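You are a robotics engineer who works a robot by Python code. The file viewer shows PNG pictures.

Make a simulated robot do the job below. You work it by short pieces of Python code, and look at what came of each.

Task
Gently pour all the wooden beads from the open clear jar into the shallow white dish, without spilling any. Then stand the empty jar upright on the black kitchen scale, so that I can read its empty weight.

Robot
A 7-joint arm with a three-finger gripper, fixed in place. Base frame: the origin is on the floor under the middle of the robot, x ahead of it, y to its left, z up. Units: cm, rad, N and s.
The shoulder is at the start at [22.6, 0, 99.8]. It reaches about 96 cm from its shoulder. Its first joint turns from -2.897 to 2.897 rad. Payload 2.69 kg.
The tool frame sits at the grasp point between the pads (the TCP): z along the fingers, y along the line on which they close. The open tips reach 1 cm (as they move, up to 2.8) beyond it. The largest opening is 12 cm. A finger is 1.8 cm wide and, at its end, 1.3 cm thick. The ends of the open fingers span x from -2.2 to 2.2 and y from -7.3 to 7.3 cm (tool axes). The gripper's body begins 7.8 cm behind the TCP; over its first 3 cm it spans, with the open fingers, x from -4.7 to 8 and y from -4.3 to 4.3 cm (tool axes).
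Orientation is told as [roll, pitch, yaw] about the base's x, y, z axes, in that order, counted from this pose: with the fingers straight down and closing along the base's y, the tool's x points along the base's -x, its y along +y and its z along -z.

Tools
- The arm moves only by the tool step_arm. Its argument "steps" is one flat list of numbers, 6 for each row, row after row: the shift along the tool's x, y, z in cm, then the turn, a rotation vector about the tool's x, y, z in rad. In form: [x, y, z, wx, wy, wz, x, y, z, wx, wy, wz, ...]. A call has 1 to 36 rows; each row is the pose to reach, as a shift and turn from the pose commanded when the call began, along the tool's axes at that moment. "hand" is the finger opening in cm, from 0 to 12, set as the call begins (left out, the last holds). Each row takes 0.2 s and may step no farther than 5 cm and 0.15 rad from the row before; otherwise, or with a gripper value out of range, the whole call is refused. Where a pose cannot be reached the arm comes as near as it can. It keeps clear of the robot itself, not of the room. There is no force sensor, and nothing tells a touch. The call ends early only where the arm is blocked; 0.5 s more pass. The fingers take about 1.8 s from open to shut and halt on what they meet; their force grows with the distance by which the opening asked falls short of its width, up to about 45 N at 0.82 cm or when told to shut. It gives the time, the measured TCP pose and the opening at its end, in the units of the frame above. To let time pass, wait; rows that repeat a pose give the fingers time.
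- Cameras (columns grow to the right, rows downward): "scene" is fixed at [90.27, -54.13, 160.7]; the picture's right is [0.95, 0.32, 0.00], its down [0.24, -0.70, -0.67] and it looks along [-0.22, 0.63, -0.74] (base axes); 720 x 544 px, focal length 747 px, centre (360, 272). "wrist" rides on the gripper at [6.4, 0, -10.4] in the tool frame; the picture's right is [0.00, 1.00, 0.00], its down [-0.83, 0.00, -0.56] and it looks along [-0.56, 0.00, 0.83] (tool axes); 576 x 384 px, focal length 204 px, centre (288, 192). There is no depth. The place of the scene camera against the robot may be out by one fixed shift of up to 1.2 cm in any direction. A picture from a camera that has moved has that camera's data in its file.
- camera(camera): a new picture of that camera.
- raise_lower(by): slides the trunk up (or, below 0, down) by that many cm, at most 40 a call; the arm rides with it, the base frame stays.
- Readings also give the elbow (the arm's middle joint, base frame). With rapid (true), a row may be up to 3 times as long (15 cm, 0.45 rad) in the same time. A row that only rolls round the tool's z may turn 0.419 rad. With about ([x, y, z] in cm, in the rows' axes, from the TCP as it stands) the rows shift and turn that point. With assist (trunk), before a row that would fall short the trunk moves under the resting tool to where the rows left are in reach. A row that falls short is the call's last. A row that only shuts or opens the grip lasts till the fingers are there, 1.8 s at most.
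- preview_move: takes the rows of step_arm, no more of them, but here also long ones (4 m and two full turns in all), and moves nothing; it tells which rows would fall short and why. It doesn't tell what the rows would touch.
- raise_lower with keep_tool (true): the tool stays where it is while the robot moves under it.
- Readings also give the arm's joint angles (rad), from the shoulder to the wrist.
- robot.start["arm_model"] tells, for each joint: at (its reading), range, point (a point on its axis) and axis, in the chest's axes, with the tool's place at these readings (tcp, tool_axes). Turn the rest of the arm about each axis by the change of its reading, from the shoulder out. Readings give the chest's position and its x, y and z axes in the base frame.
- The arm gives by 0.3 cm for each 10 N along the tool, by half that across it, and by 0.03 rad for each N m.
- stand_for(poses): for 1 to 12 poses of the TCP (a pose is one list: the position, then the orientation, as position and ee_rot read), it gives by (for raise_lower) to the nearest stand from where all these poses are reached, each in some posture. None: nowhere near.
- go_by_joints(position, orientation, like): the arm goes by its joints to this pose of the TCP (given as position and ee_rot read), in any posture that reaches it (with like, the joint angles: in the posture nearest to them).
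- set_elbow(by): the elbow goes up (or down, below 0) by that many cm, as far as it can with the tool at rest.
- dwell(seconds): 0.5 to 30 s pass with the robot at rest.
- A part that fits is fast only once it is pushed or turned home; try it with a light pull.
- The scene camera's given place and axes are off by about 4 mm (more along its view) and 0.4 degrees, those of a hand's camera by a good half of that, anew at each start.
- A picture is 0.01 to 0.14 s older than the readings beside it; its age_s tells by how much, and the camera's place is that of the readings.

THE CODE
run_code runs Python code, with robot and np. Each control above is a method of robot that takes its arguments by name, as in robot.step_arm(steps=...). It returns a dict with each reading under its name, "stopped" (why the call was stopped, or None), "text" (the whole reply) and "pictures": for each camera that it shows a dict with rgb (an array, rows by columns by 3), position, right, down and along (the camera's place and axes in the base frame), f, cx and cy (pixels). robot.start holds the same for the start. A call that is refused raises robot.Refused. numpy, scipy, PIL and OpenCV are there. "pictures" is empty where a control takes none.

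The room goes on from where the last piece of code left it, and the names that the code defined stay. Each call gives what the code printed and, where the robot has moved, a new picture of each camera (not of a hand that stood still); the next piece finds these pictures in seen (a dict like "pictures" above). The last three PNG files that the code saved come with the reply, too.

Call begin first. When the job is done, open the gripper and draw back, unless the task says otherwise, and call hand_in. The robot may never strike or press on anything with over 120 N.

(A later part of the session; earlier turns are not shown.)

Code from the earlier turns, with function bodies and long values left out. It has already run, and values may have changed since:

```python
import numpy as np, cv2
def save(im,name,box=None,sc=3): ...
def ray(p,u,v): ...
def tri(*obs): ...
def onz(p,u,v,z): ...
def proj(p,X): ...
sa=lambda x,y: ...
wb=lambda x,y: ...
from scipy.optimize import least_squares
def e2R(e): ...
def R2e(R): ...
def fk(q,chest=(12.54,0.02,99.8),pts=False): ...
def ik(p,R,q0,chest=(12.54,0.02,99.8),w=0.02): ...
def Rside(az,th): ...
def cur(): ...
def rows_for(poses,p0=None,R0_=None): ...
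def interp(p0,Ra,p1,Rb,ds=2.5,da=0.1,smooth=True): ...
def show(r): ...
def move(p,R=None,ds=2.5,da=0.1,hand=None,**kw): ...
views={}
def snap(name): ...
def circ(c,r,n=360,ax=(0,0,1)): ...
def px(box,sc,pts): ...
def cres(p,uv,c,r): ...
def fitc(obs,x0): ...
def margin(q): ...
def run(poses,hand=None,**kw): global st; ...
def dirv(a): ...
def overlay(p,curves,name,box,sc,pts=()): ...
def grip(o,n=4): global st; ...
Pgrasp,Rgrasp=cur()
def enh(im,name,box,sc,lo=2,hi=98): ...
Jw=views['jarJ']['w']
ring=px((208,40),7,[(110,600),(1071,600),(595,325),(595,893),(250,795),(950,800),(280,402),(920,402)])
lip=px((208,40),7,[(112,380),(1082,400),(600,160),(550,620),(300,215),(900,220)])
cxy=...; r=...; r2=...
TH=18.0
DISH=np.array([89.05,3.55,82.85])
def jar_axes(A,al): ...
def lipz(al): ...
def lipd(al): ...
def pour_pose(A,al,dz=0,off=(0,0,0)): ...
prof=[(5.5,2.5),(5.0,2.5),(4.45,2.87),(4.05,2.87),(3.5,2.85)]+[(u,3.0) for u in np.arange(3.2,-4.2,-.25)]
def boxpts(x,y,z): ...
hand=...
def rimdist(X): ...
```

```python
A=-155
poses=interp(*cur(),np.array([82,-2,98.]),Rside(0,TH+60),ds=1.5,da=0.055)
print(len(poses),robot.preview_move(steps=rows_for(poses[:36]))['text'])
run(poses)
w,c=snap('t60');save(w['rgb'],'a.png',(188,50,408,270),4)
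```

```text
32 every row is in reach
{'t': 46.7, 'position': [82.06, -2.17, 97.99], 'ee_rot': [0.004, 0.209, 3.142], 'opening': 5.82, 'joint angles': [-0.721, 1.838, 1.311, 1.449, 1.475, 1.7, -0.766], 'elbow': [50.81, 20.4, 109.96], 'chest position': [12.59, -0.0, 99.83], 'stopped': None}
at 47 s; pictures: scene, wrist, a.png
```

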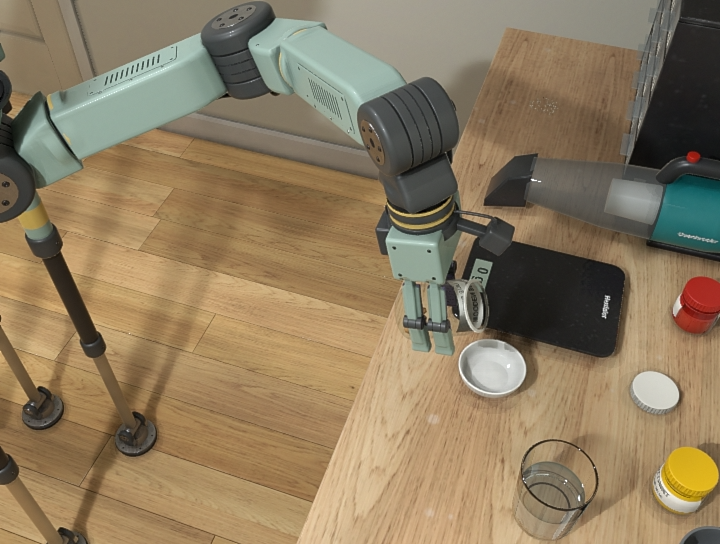

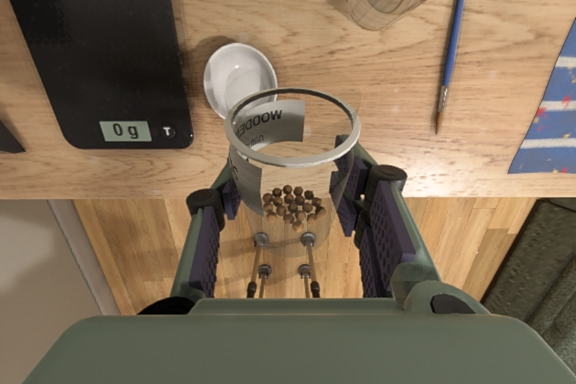

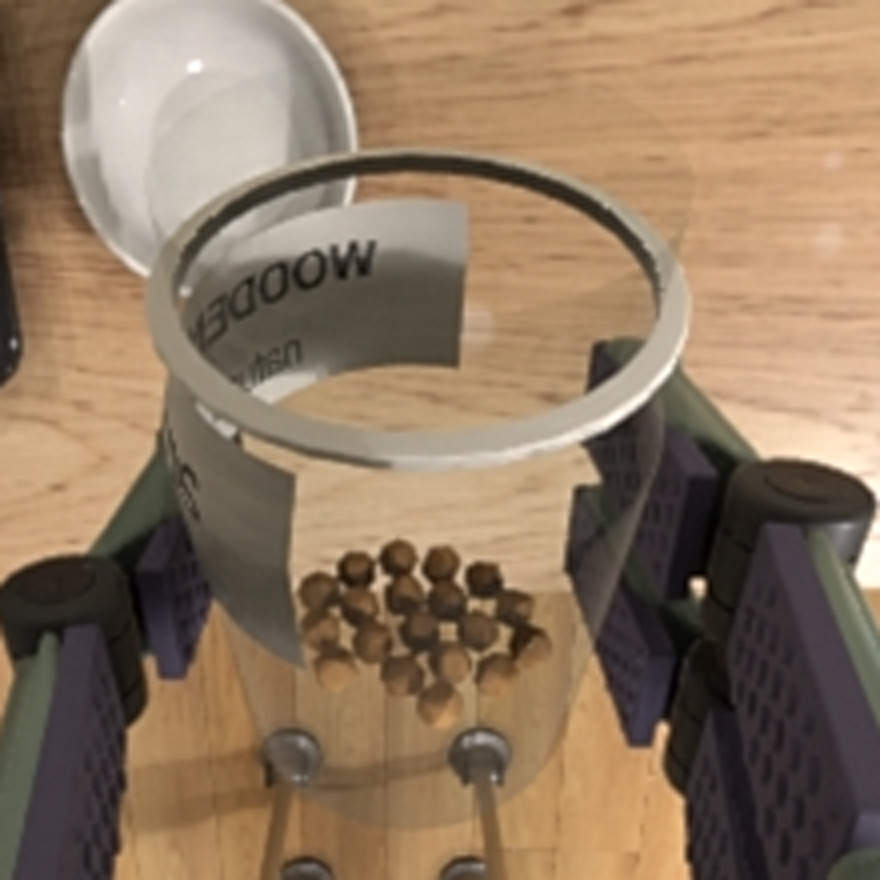

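```python
p0,_=cur();p1=np.array([85,5,95.])
n=36;ts=(1-np.cos(np.pi*np.arange(1,n+1)/n))/2
poses=[(p0+(p1-p0)*t,Rside(A*t,TH+60+8*t)) for t in ts]
print(robot.preview_move(steps=rows_for(poses))['text'])
run(poses)
w,c=snap('t68')
poses=interp(*cur(),*pour_pose(A,79,3.0),ds=0.8,da=0.03)
print(len(poses),robot.preview_move(steps=rows_for(poses[:36]))['text'])
```

```text
every row is in reach
{'t': 54.6, 'position': [85.02, 4.97, 94.88], 'ee_rot': [0.004, 0.076, 0.44], 'opening': 5.82, 'joint angles': [-0.592, 1.831, 1.45, 0.97, 1.361, 1.866, 2.274], 'elbow': [53.3, 16.58, 109.25], 'chest position': [12.61, -0.08, 99.56], 'stopped': None}
24 every row is in reach
at 55 s; pictures: scene, wrist
```

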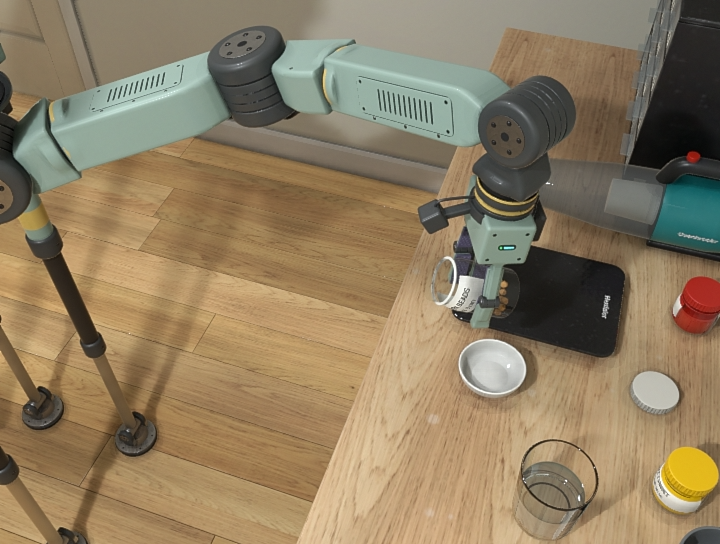

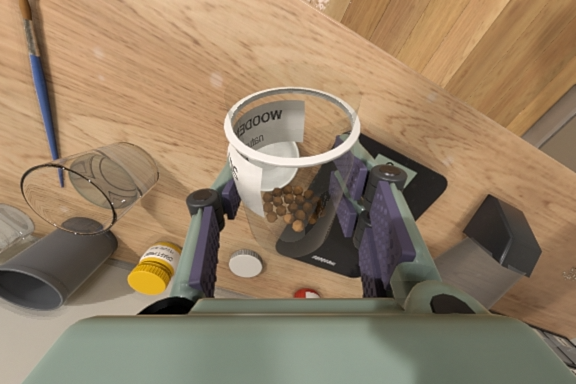

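```python
run(poses)
def jar_now():
    p,R=cur();t=np.radians(TH)
    uu=R@np.array([np.cos(t),0,-np.sin(t)]);pp=R@np.array([np.sin(t),0,np.cos(t)])
    return p,pp,uu
def look(name):
    w,c=snap(name);p,pp,uu=jar_now()
    print('tilt',np.degrees(np.arccos(uu[2])).round(1),'lip',p+2.5*pp+5.5*uu)
    save(w['rgb'],'a.png',(178,0,408,250),4)
    save(c['rgb'],'b.png',(430,280,600,420),6)
    return w,c
w,c=look('t79')
overlay(w,[circ(DISH,4.3),circ(DISH+[0,0,-2.4],2.1)],'c.png',(178,0,408,250),4)
```

```text
{'t': 59.6, 'position': [95.61, 6.68, 89.2], 'ee_rot': [-0.001, -0.121, 0.43], 'opening': 5.82, 'joint angles': [-0.304, 1.758, 1.574, 0.445, 1.553, 1.635, 2.573], 'elbow': [57.33, 7.25, 106.44], 'chest position': [12.61, -0.08, 99.56], 'stopped': None}
tilt 78.9 lip [90.27  4.23 87.8 ]
at 60 s; pictures: scene, wrist, a.png, b.png, c.png
```

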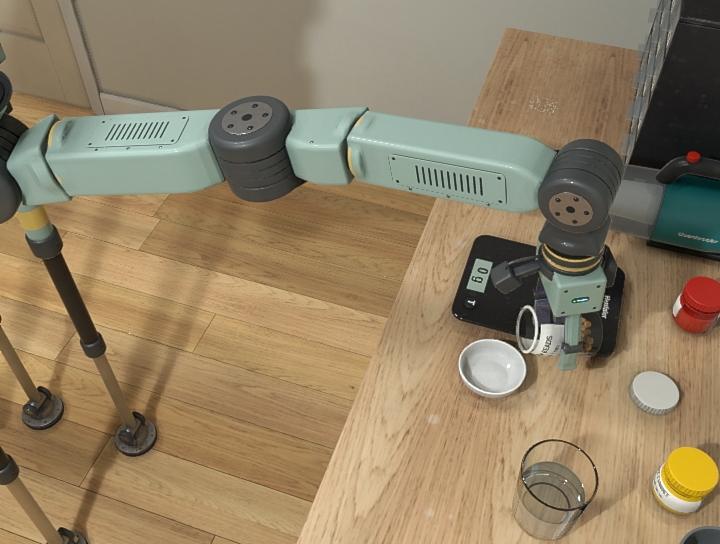

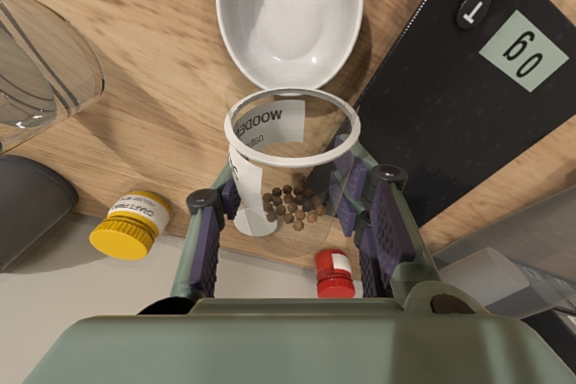

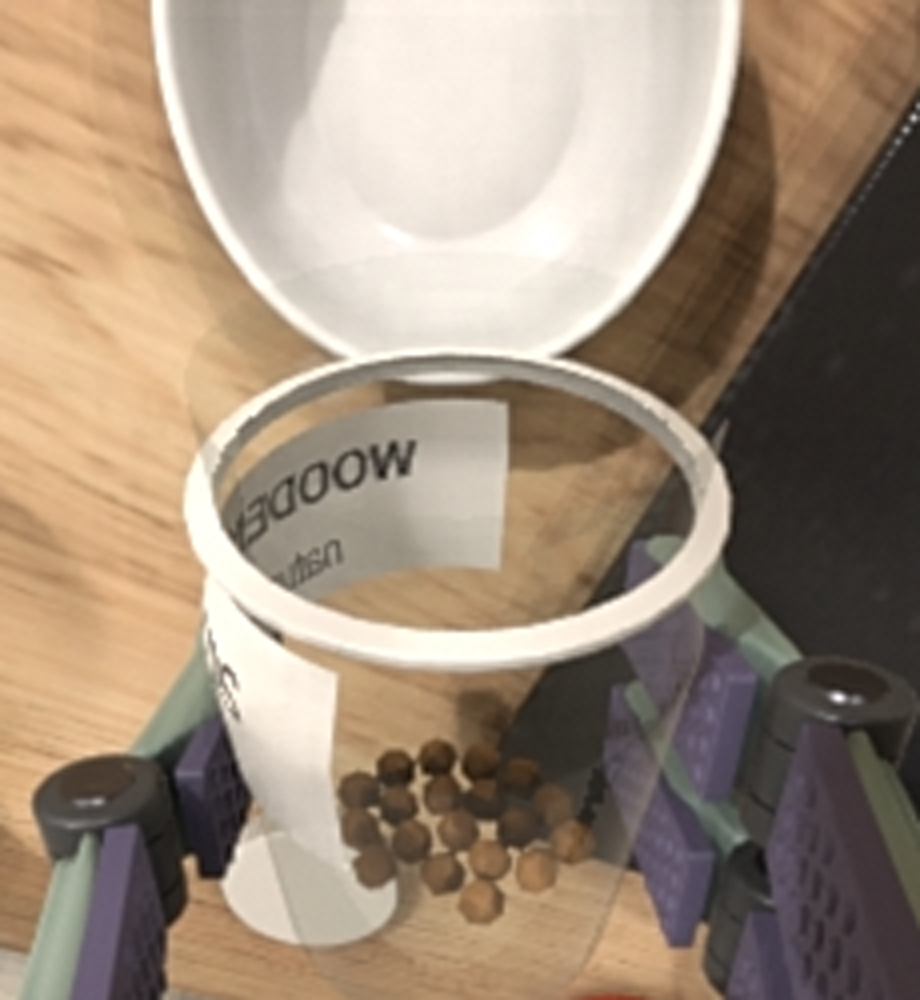

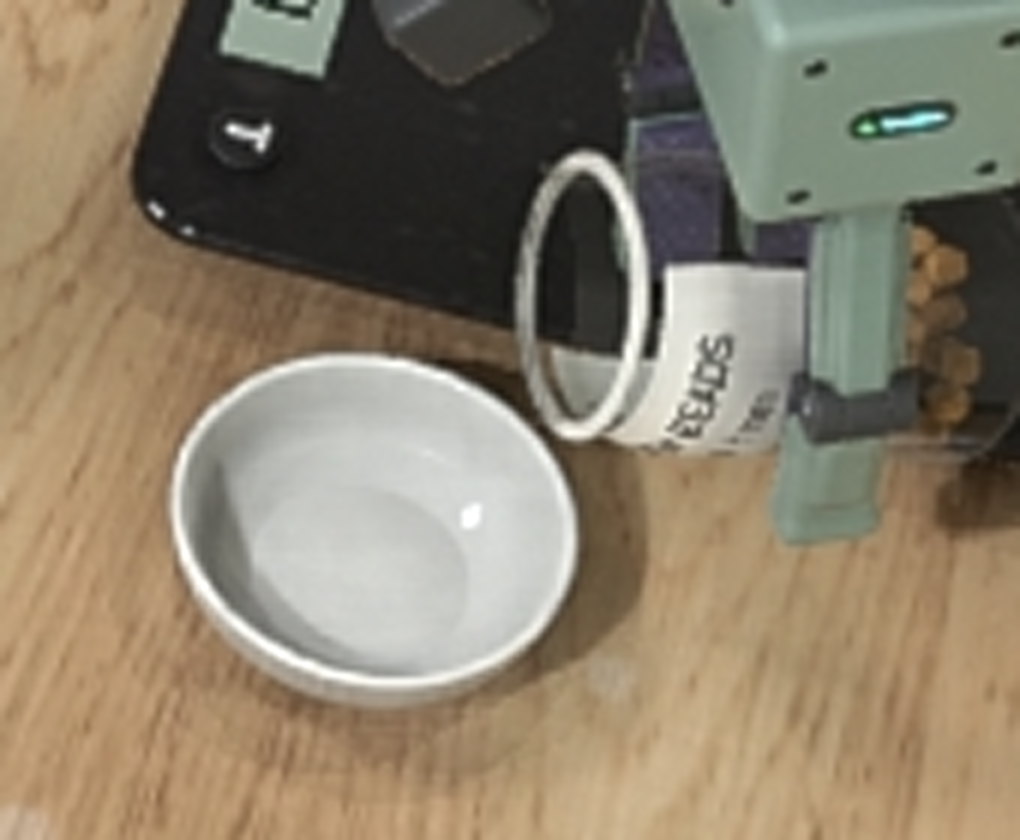

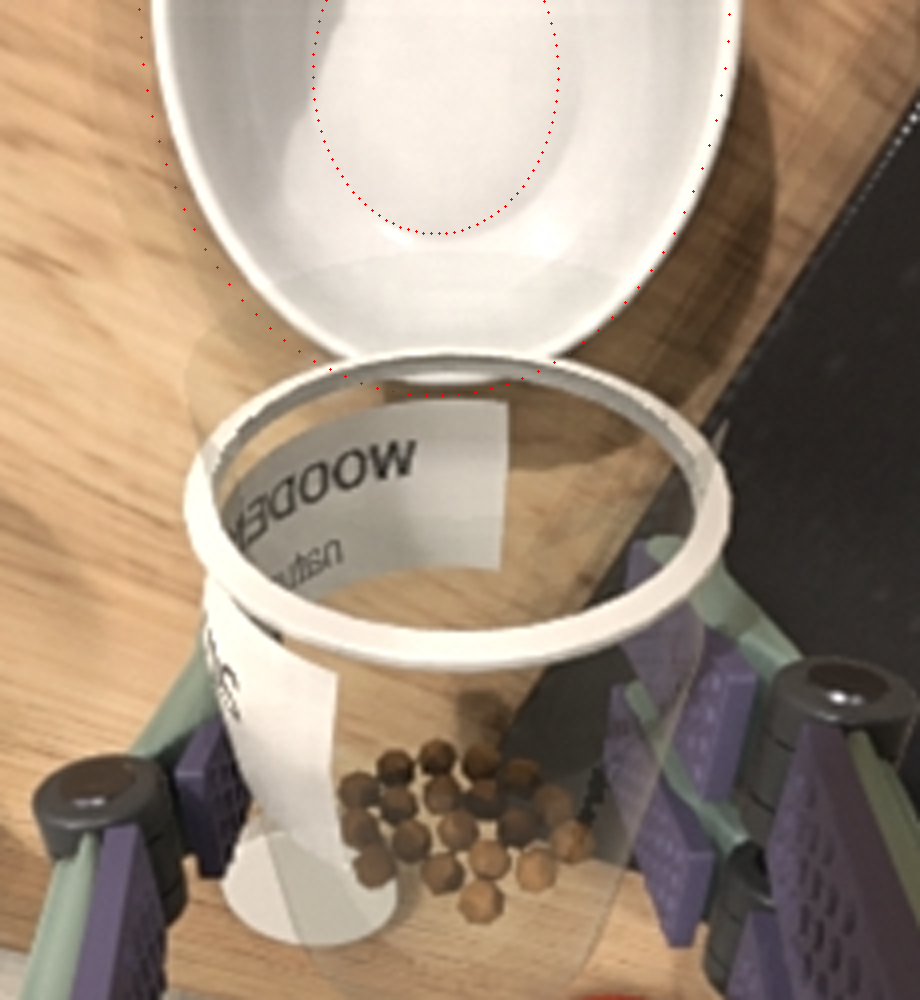

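```python
DISH=np.array([88.95,3.5,82.85])
move(*pour_pose(A,84,0.1),ds=0.5,da=0.02)
w,c=look('t84')
```

```text
{'t': 61.8, 'position': [95.4, 6.51, 86.27], 'ee_rot': [-0.004, -0.209, 0.435], 'opening': 5.82, 'joint angles': [-0.471, 1.73, 1.585, 0.803, 1.59, 1.518, 2.374], 'elbow': [55.96, 13.01, 105.55], 'chest position': [12.61, -0.08, 99.56], 'stopped': None}
tilt 84.0 lip [90.2   4.09 84.36]
at 62 s; pictures: scene, wrist, a.png, b.png
```

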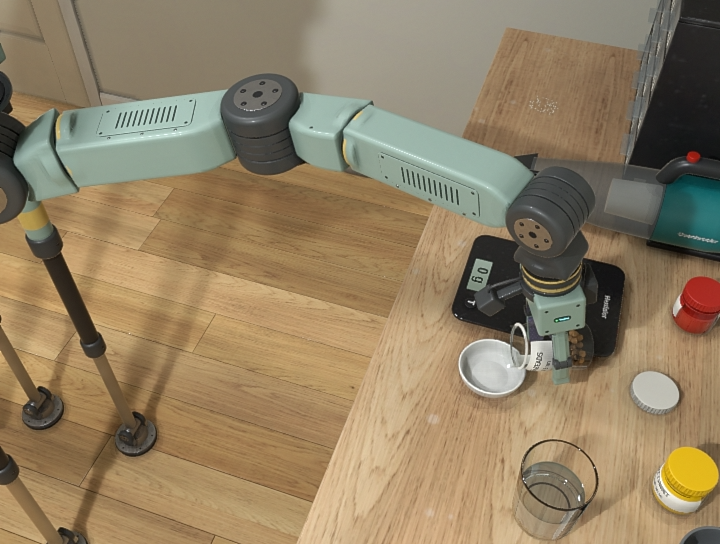

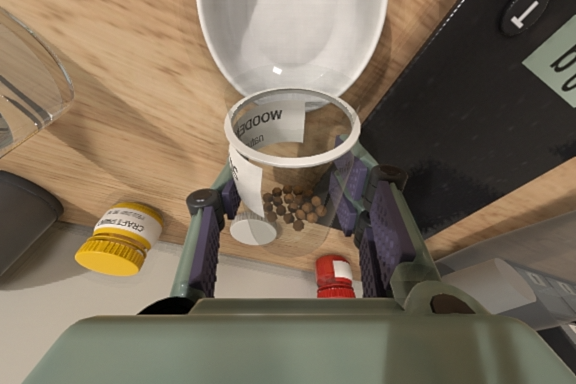

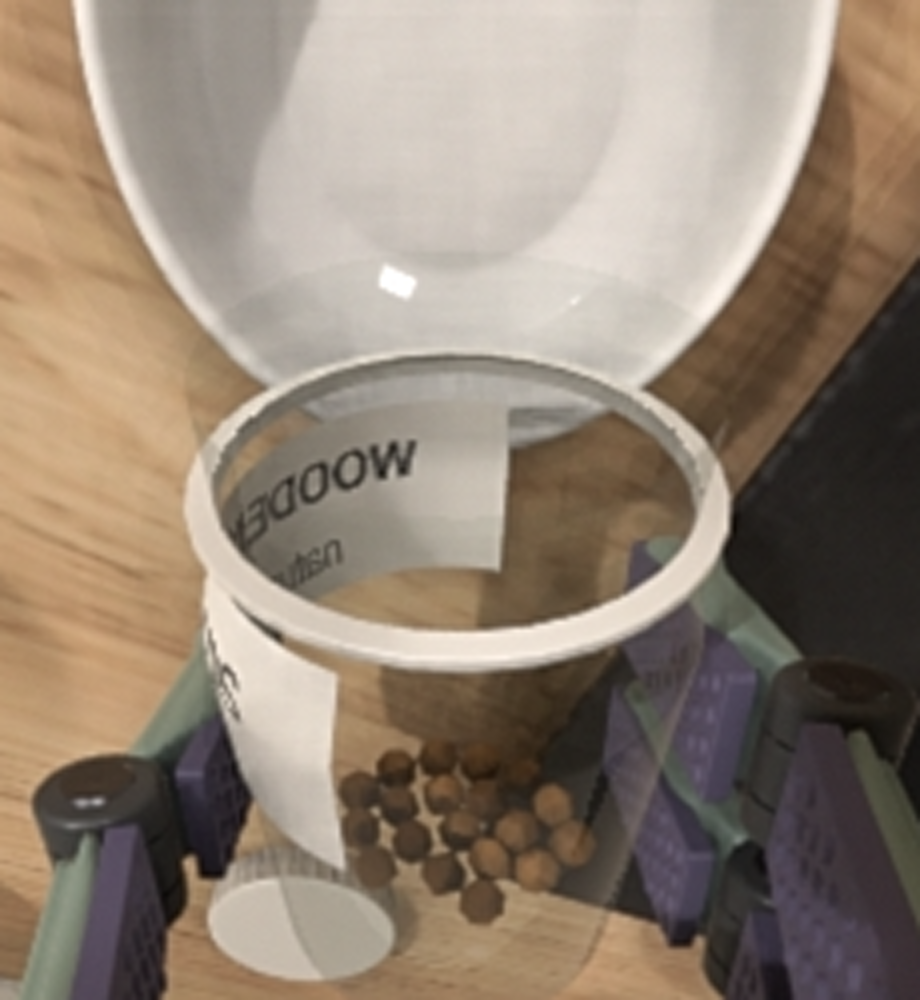

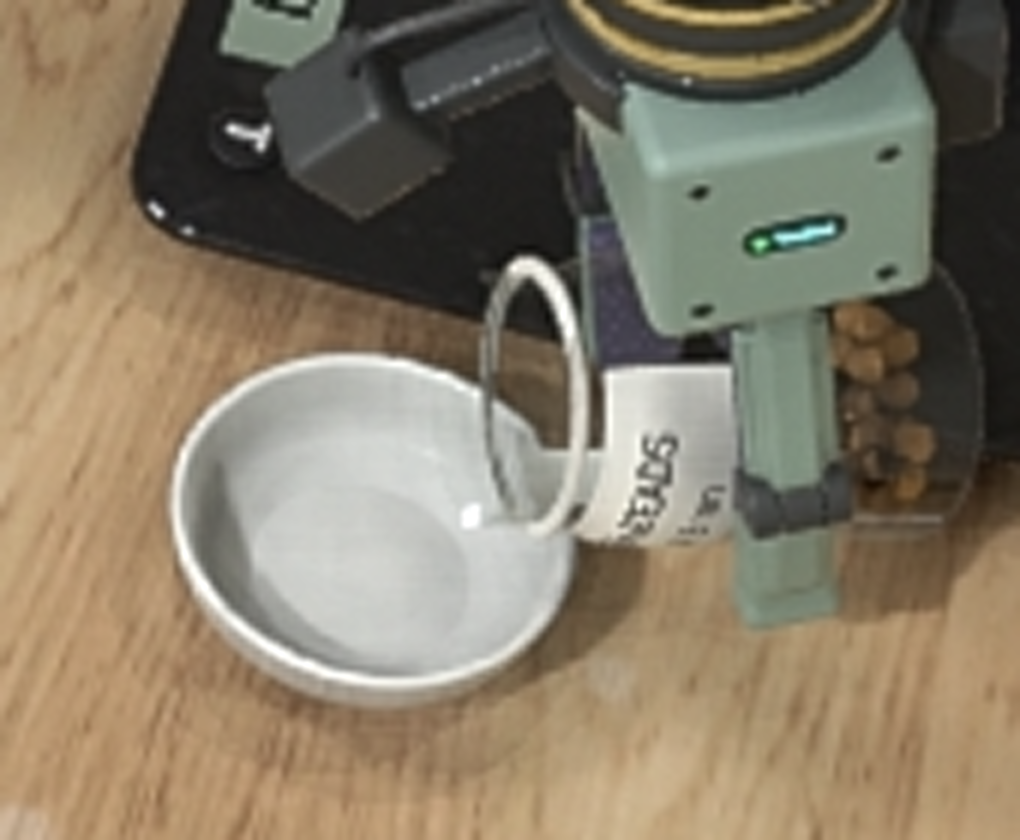

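```python
alpha=84
def tilt_to(a1,step=0.5,hold=3):
    global alpha
    n=int(np.ceil(abs(a1-alpha)/step))
    als=list(np.linspace(alpha,a1,n+1)[1:])+[a1]*hold
    r=run([pour_pose(A,a) for a in als]);alpha=a1
tilt_to(94)
w,c=look('t94')
```

```text
{'t': 66.5, 'position': [94.96, 6.26, 86.56], 'ee_rot': [0.004, -0.384, 0.438], 'opening': 5.82, 'joint angles': [-0.599, 1.758, 1.614, 1.11, 1.702, 1.396, 2.168], 'elbow': [53.6, 17.17, 106.14], 'chest position': [12.61, -0.08, 99.56], 'stopped': None}
tilt 94.0 lip [90.15  4.01 83.68]
at 67 s; pictures: scene, wrist, a.png, b.png
```

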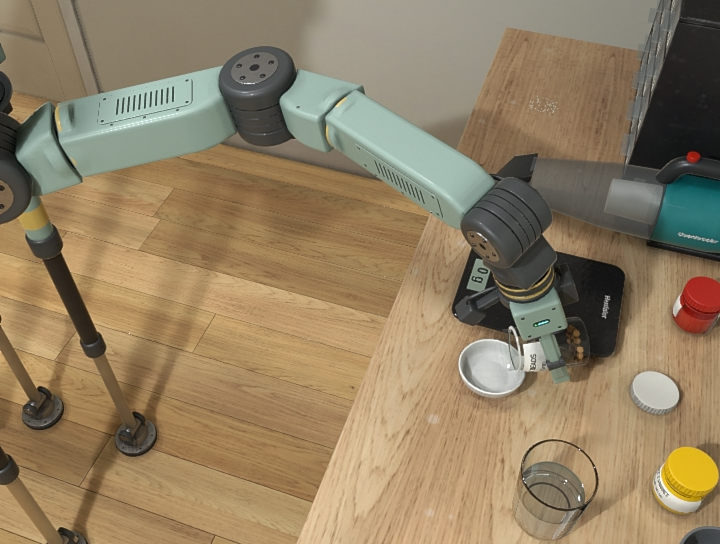

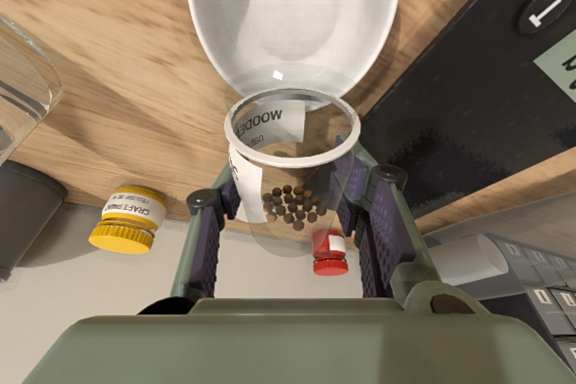

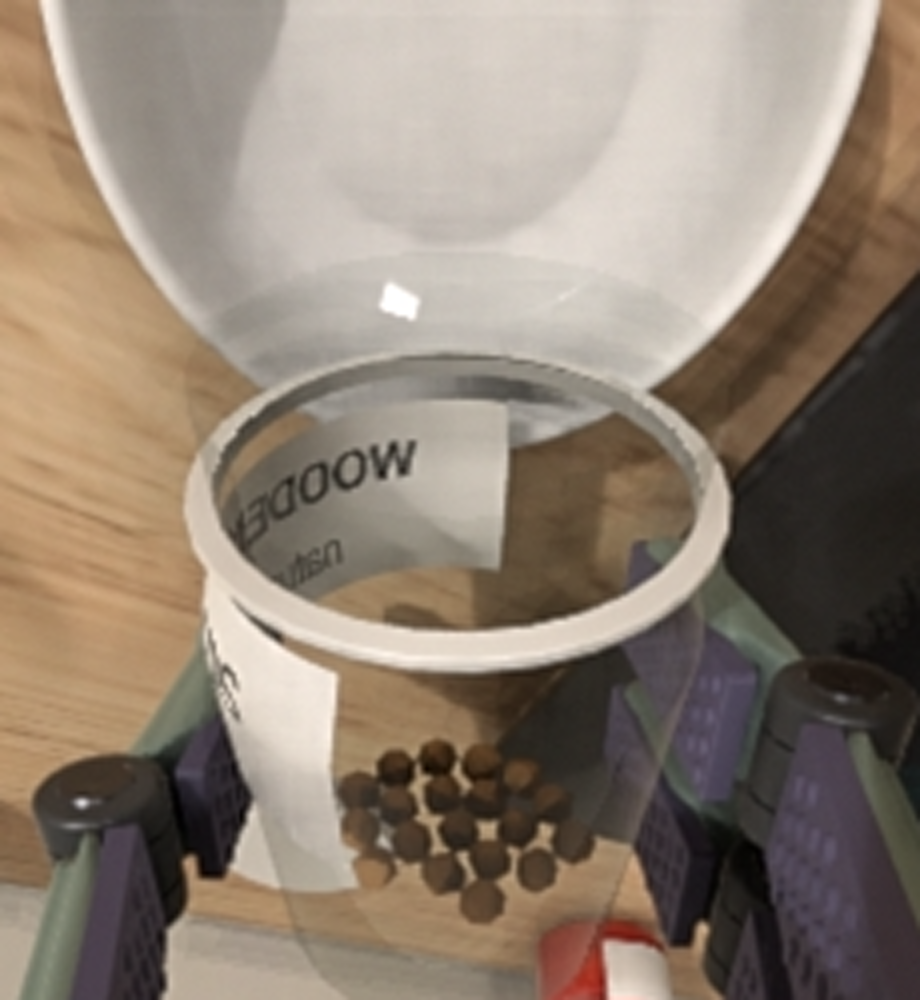

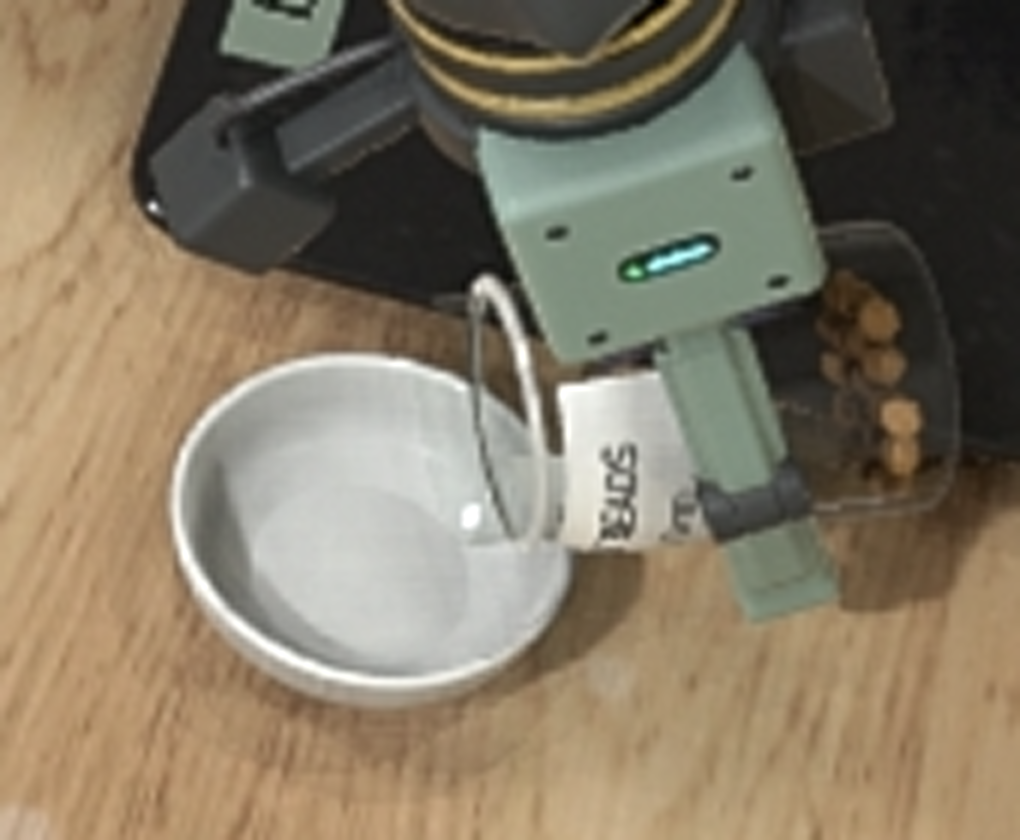

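```python
tilt_to(99,0.4)
w,c=look('t99')
```

```text
{'t': 69.8, 'position': [94.29, 6.11, 86.88], 'ee_rot': [0.0, -0.474, 0.434], 'opening': 5.82, 'joint angles': [-0.653, 1.773, 1.63, 1.243, 1.77, 1.34, 2.075], 'elbow': [52.99, 18.49, 106.72], 'chest position': [12.61, -0.08, 99.56], 'stopped': None}
tilt 99.2 lip [89.72  3.99 83.54]
at 70 s; pictures: scene, wrist, a.png, b.png
```

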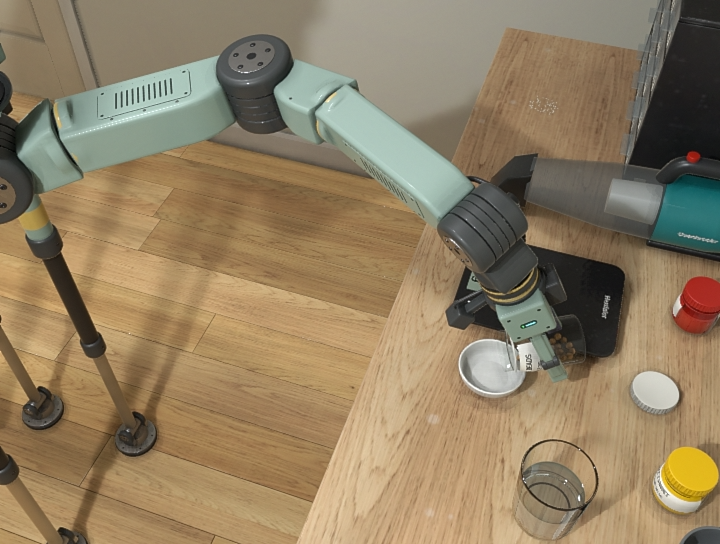

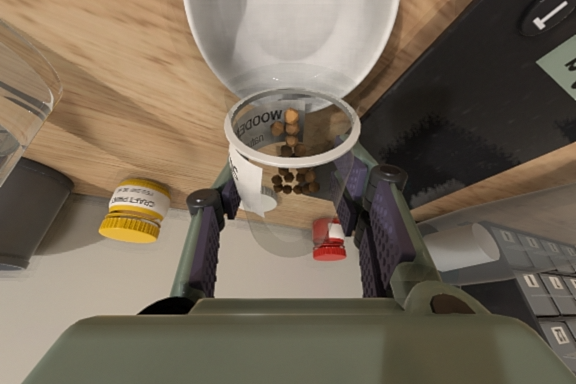

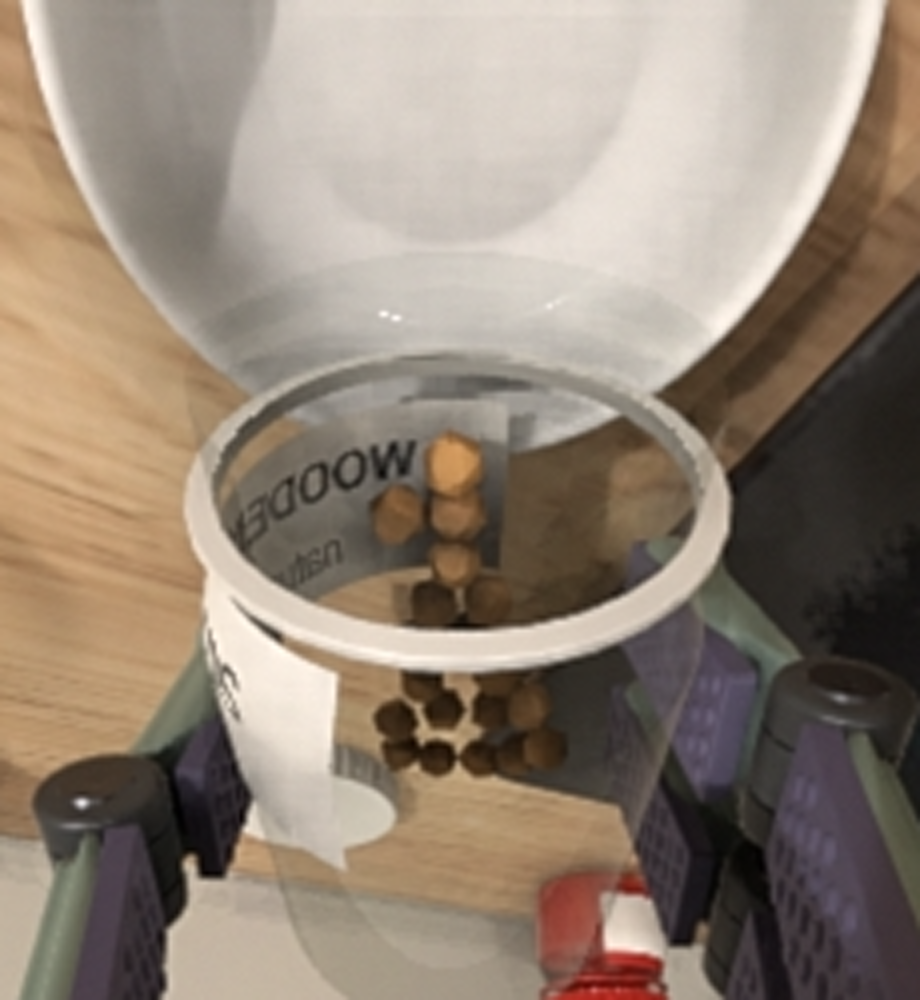

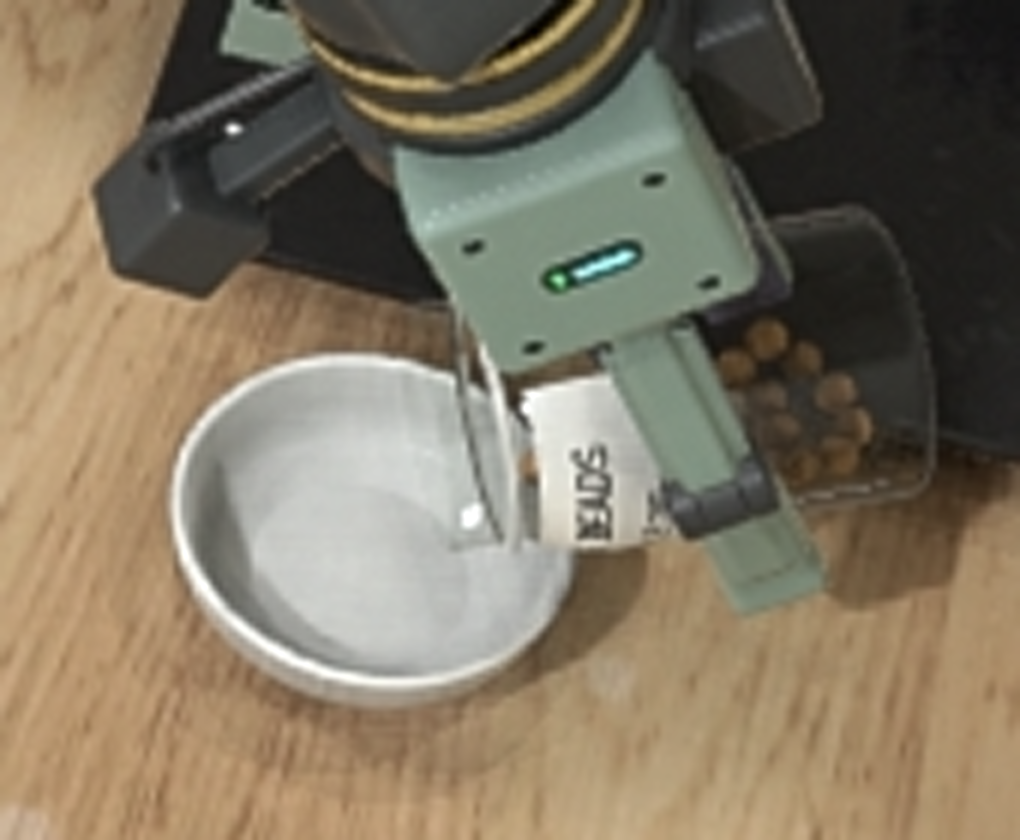

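```python
tilt_to(108,0.4)
w,c=look('t108')
```

```text
{'t': 75.1, 'position': [94.17, 5.99, 87.1], 'ee_rot': [-0.004, -0.623, 0.437], 'opening': 5.82, 'joint angles': [-0.707, 1.796, 1.665, 1.408, 1.916, 1.265, 1.913], 'elbow': [51.4, 20.32, 107.29], 'chest position': [12.61, -0.08, 99.56], 'stopped': None}
tilt 107.7 lip [90.11  4.09 83.05]
at 75 s; pictures: scene, wrist, a.png, b.png
```

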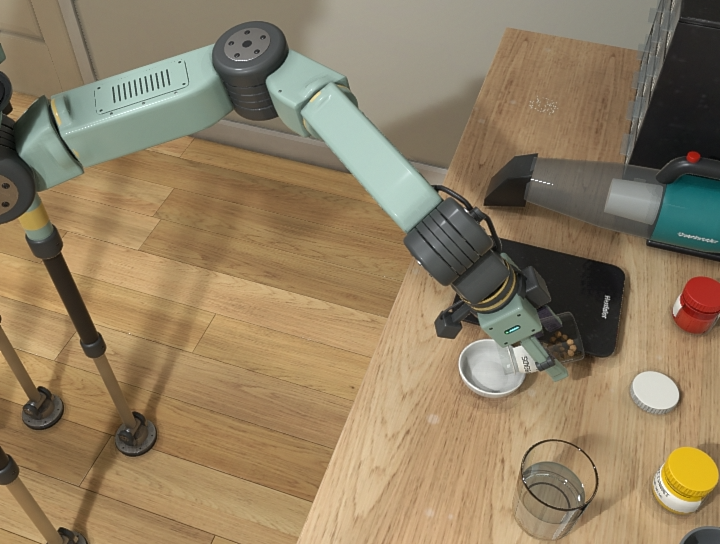

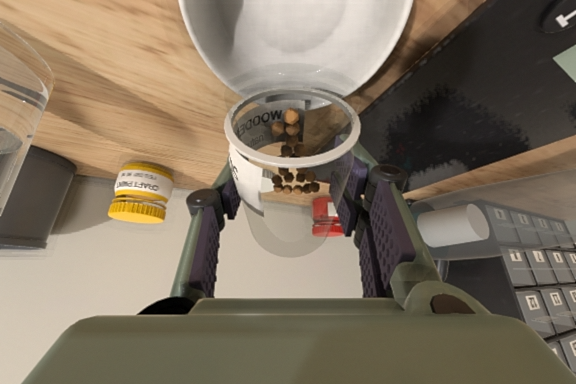

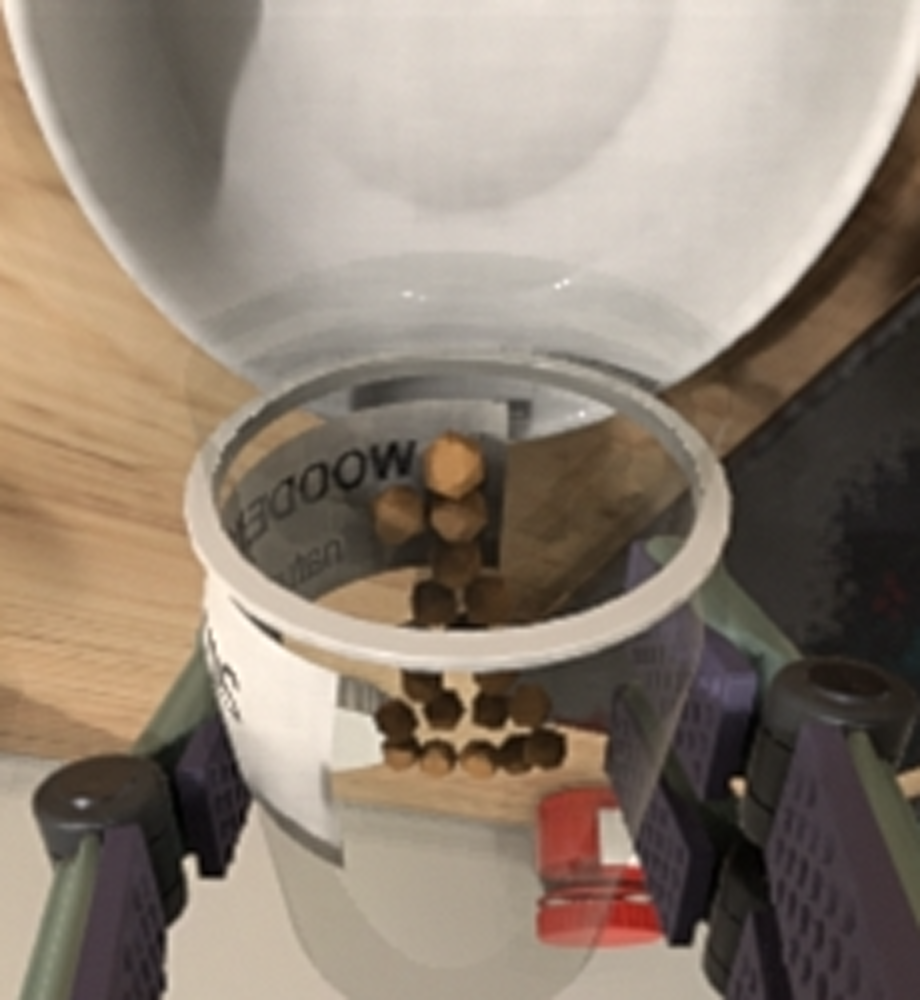

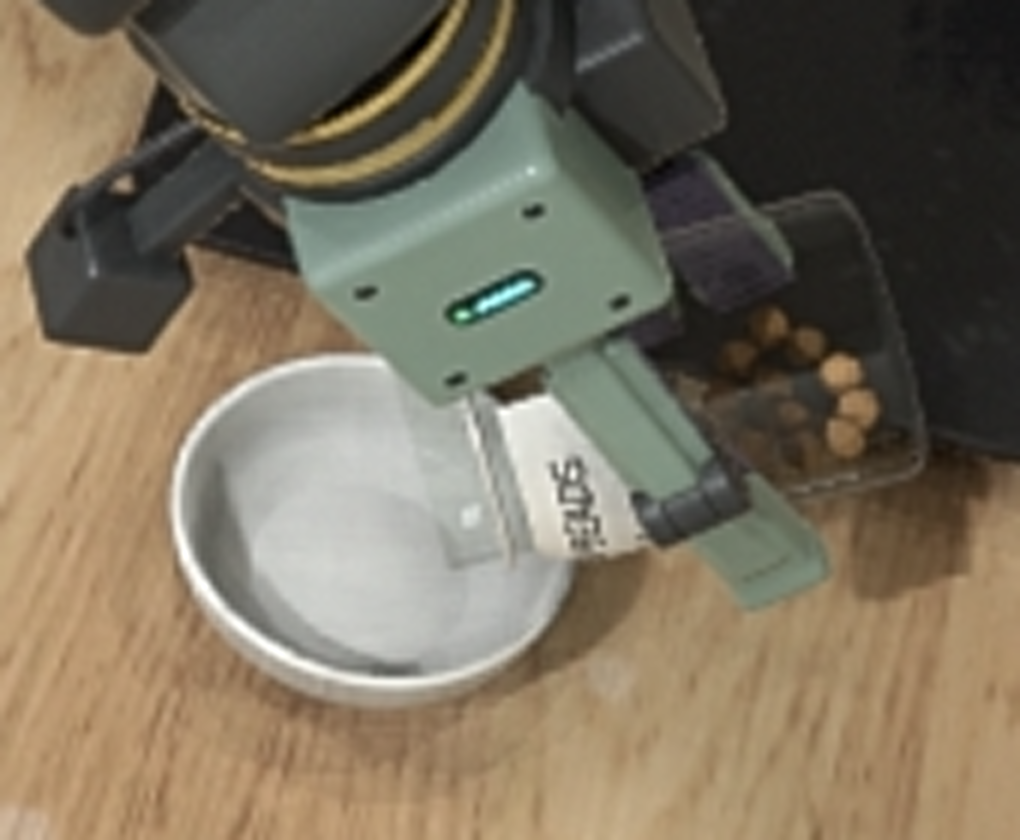

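```python
tilt_to(114,0.3)
w,c=look('t114')
```

```text
{'t': 79.8, 'position': [93.51, 5.42, 87.27], 'ee_rot': [-0.003, -0.74, 0.441], 'opening': 5.82, 'joint angles': [-0.74, 1.815, 1.698, 1.532, 2.047, 1.239, 1.772], 'elbow': [50.73, 20.86, 107.93], 'chest position': [12.61, -0.08, 99.56], 'stopped': None}
tilt 114.4 lip [89.92  3.72 82.72]
at 80 s; pictures: scene, wrist, a.png, b.png
```

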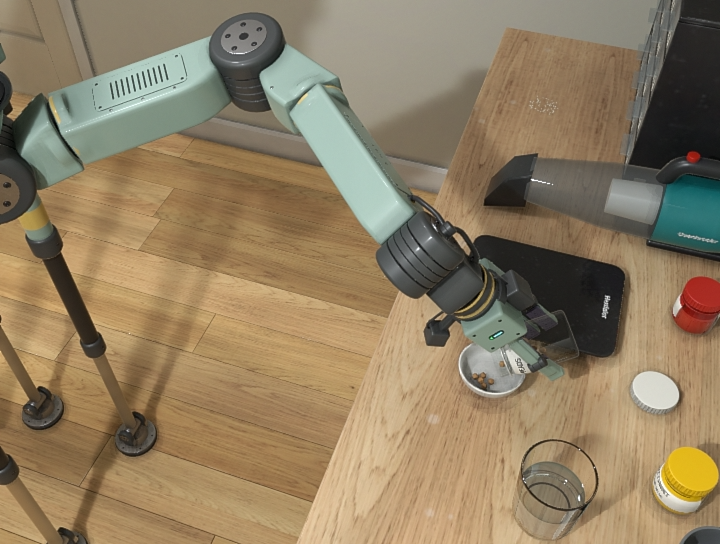

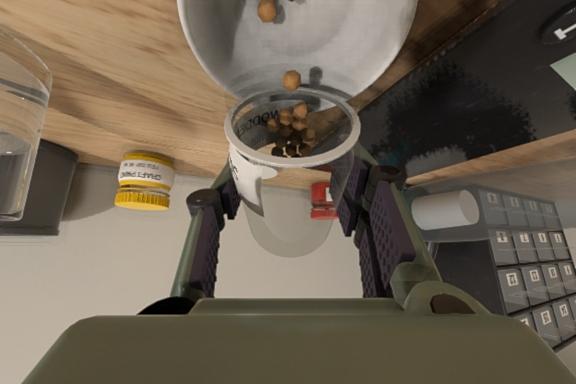

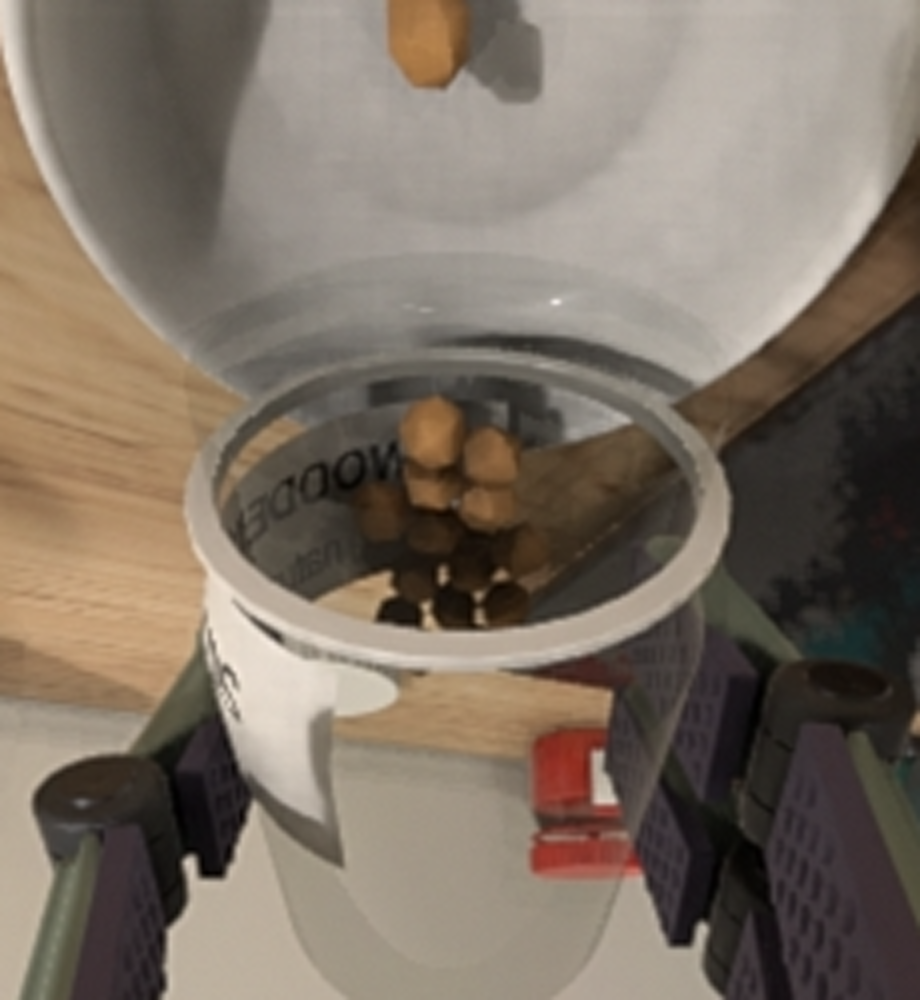

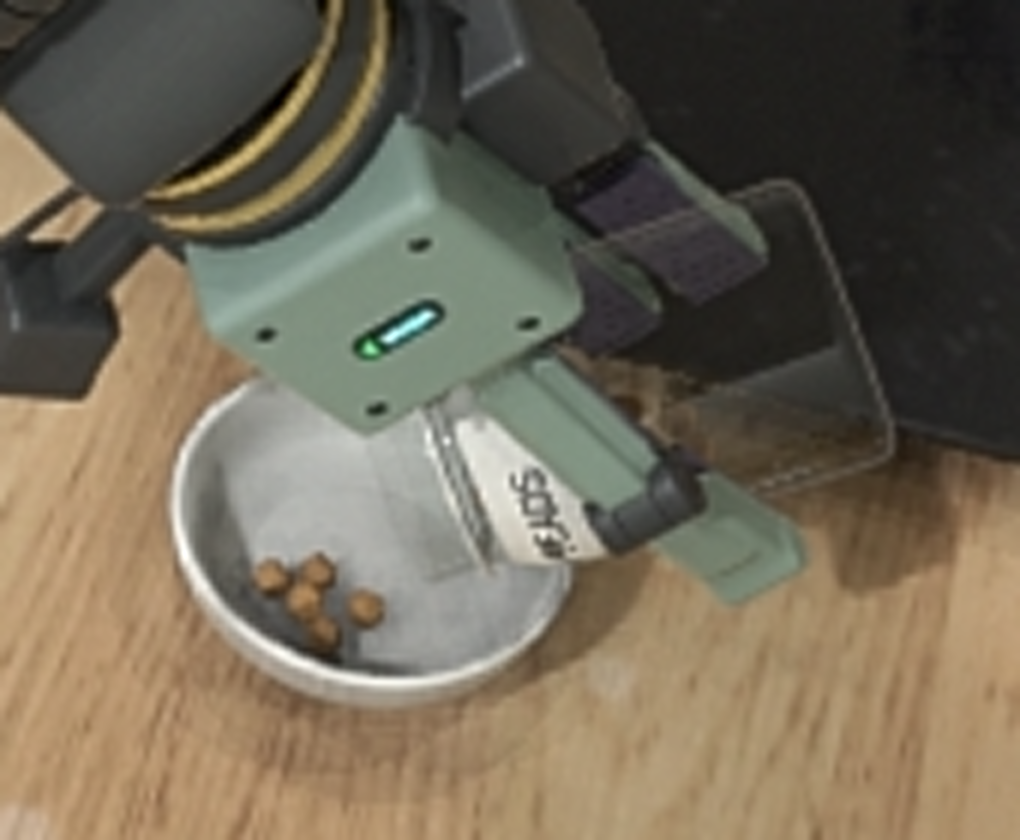

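```python
def lipd(al): return np.interp(al,[60,90,110,114,125,150],[1.3,1.3,1.1,1.06,1.2,1.3])
st=robot.dwell(seconds=1.5)
tilt_to(121,0.25,5)
w,c=look('t121')
```

```text
{'t': 89.0, 'position': [93.37, 5.46, 87.24], 'ee_rot': [0.004, -0.858, 0.435], 'opening': 5.82, 'joint angles': [-0.757, 1.824, 1.738, 1.62, 2.196, 1.225, 1.644], 'elbow': [50.21, 21.52, 107.82], 'chest position': [12.61, -0.08, 99.56], 'stopped': None}
tilt 121.2 lip [90.27  4.02 82.25]
at 89 s; pictures: scene, wrist, a.png, b.png
```

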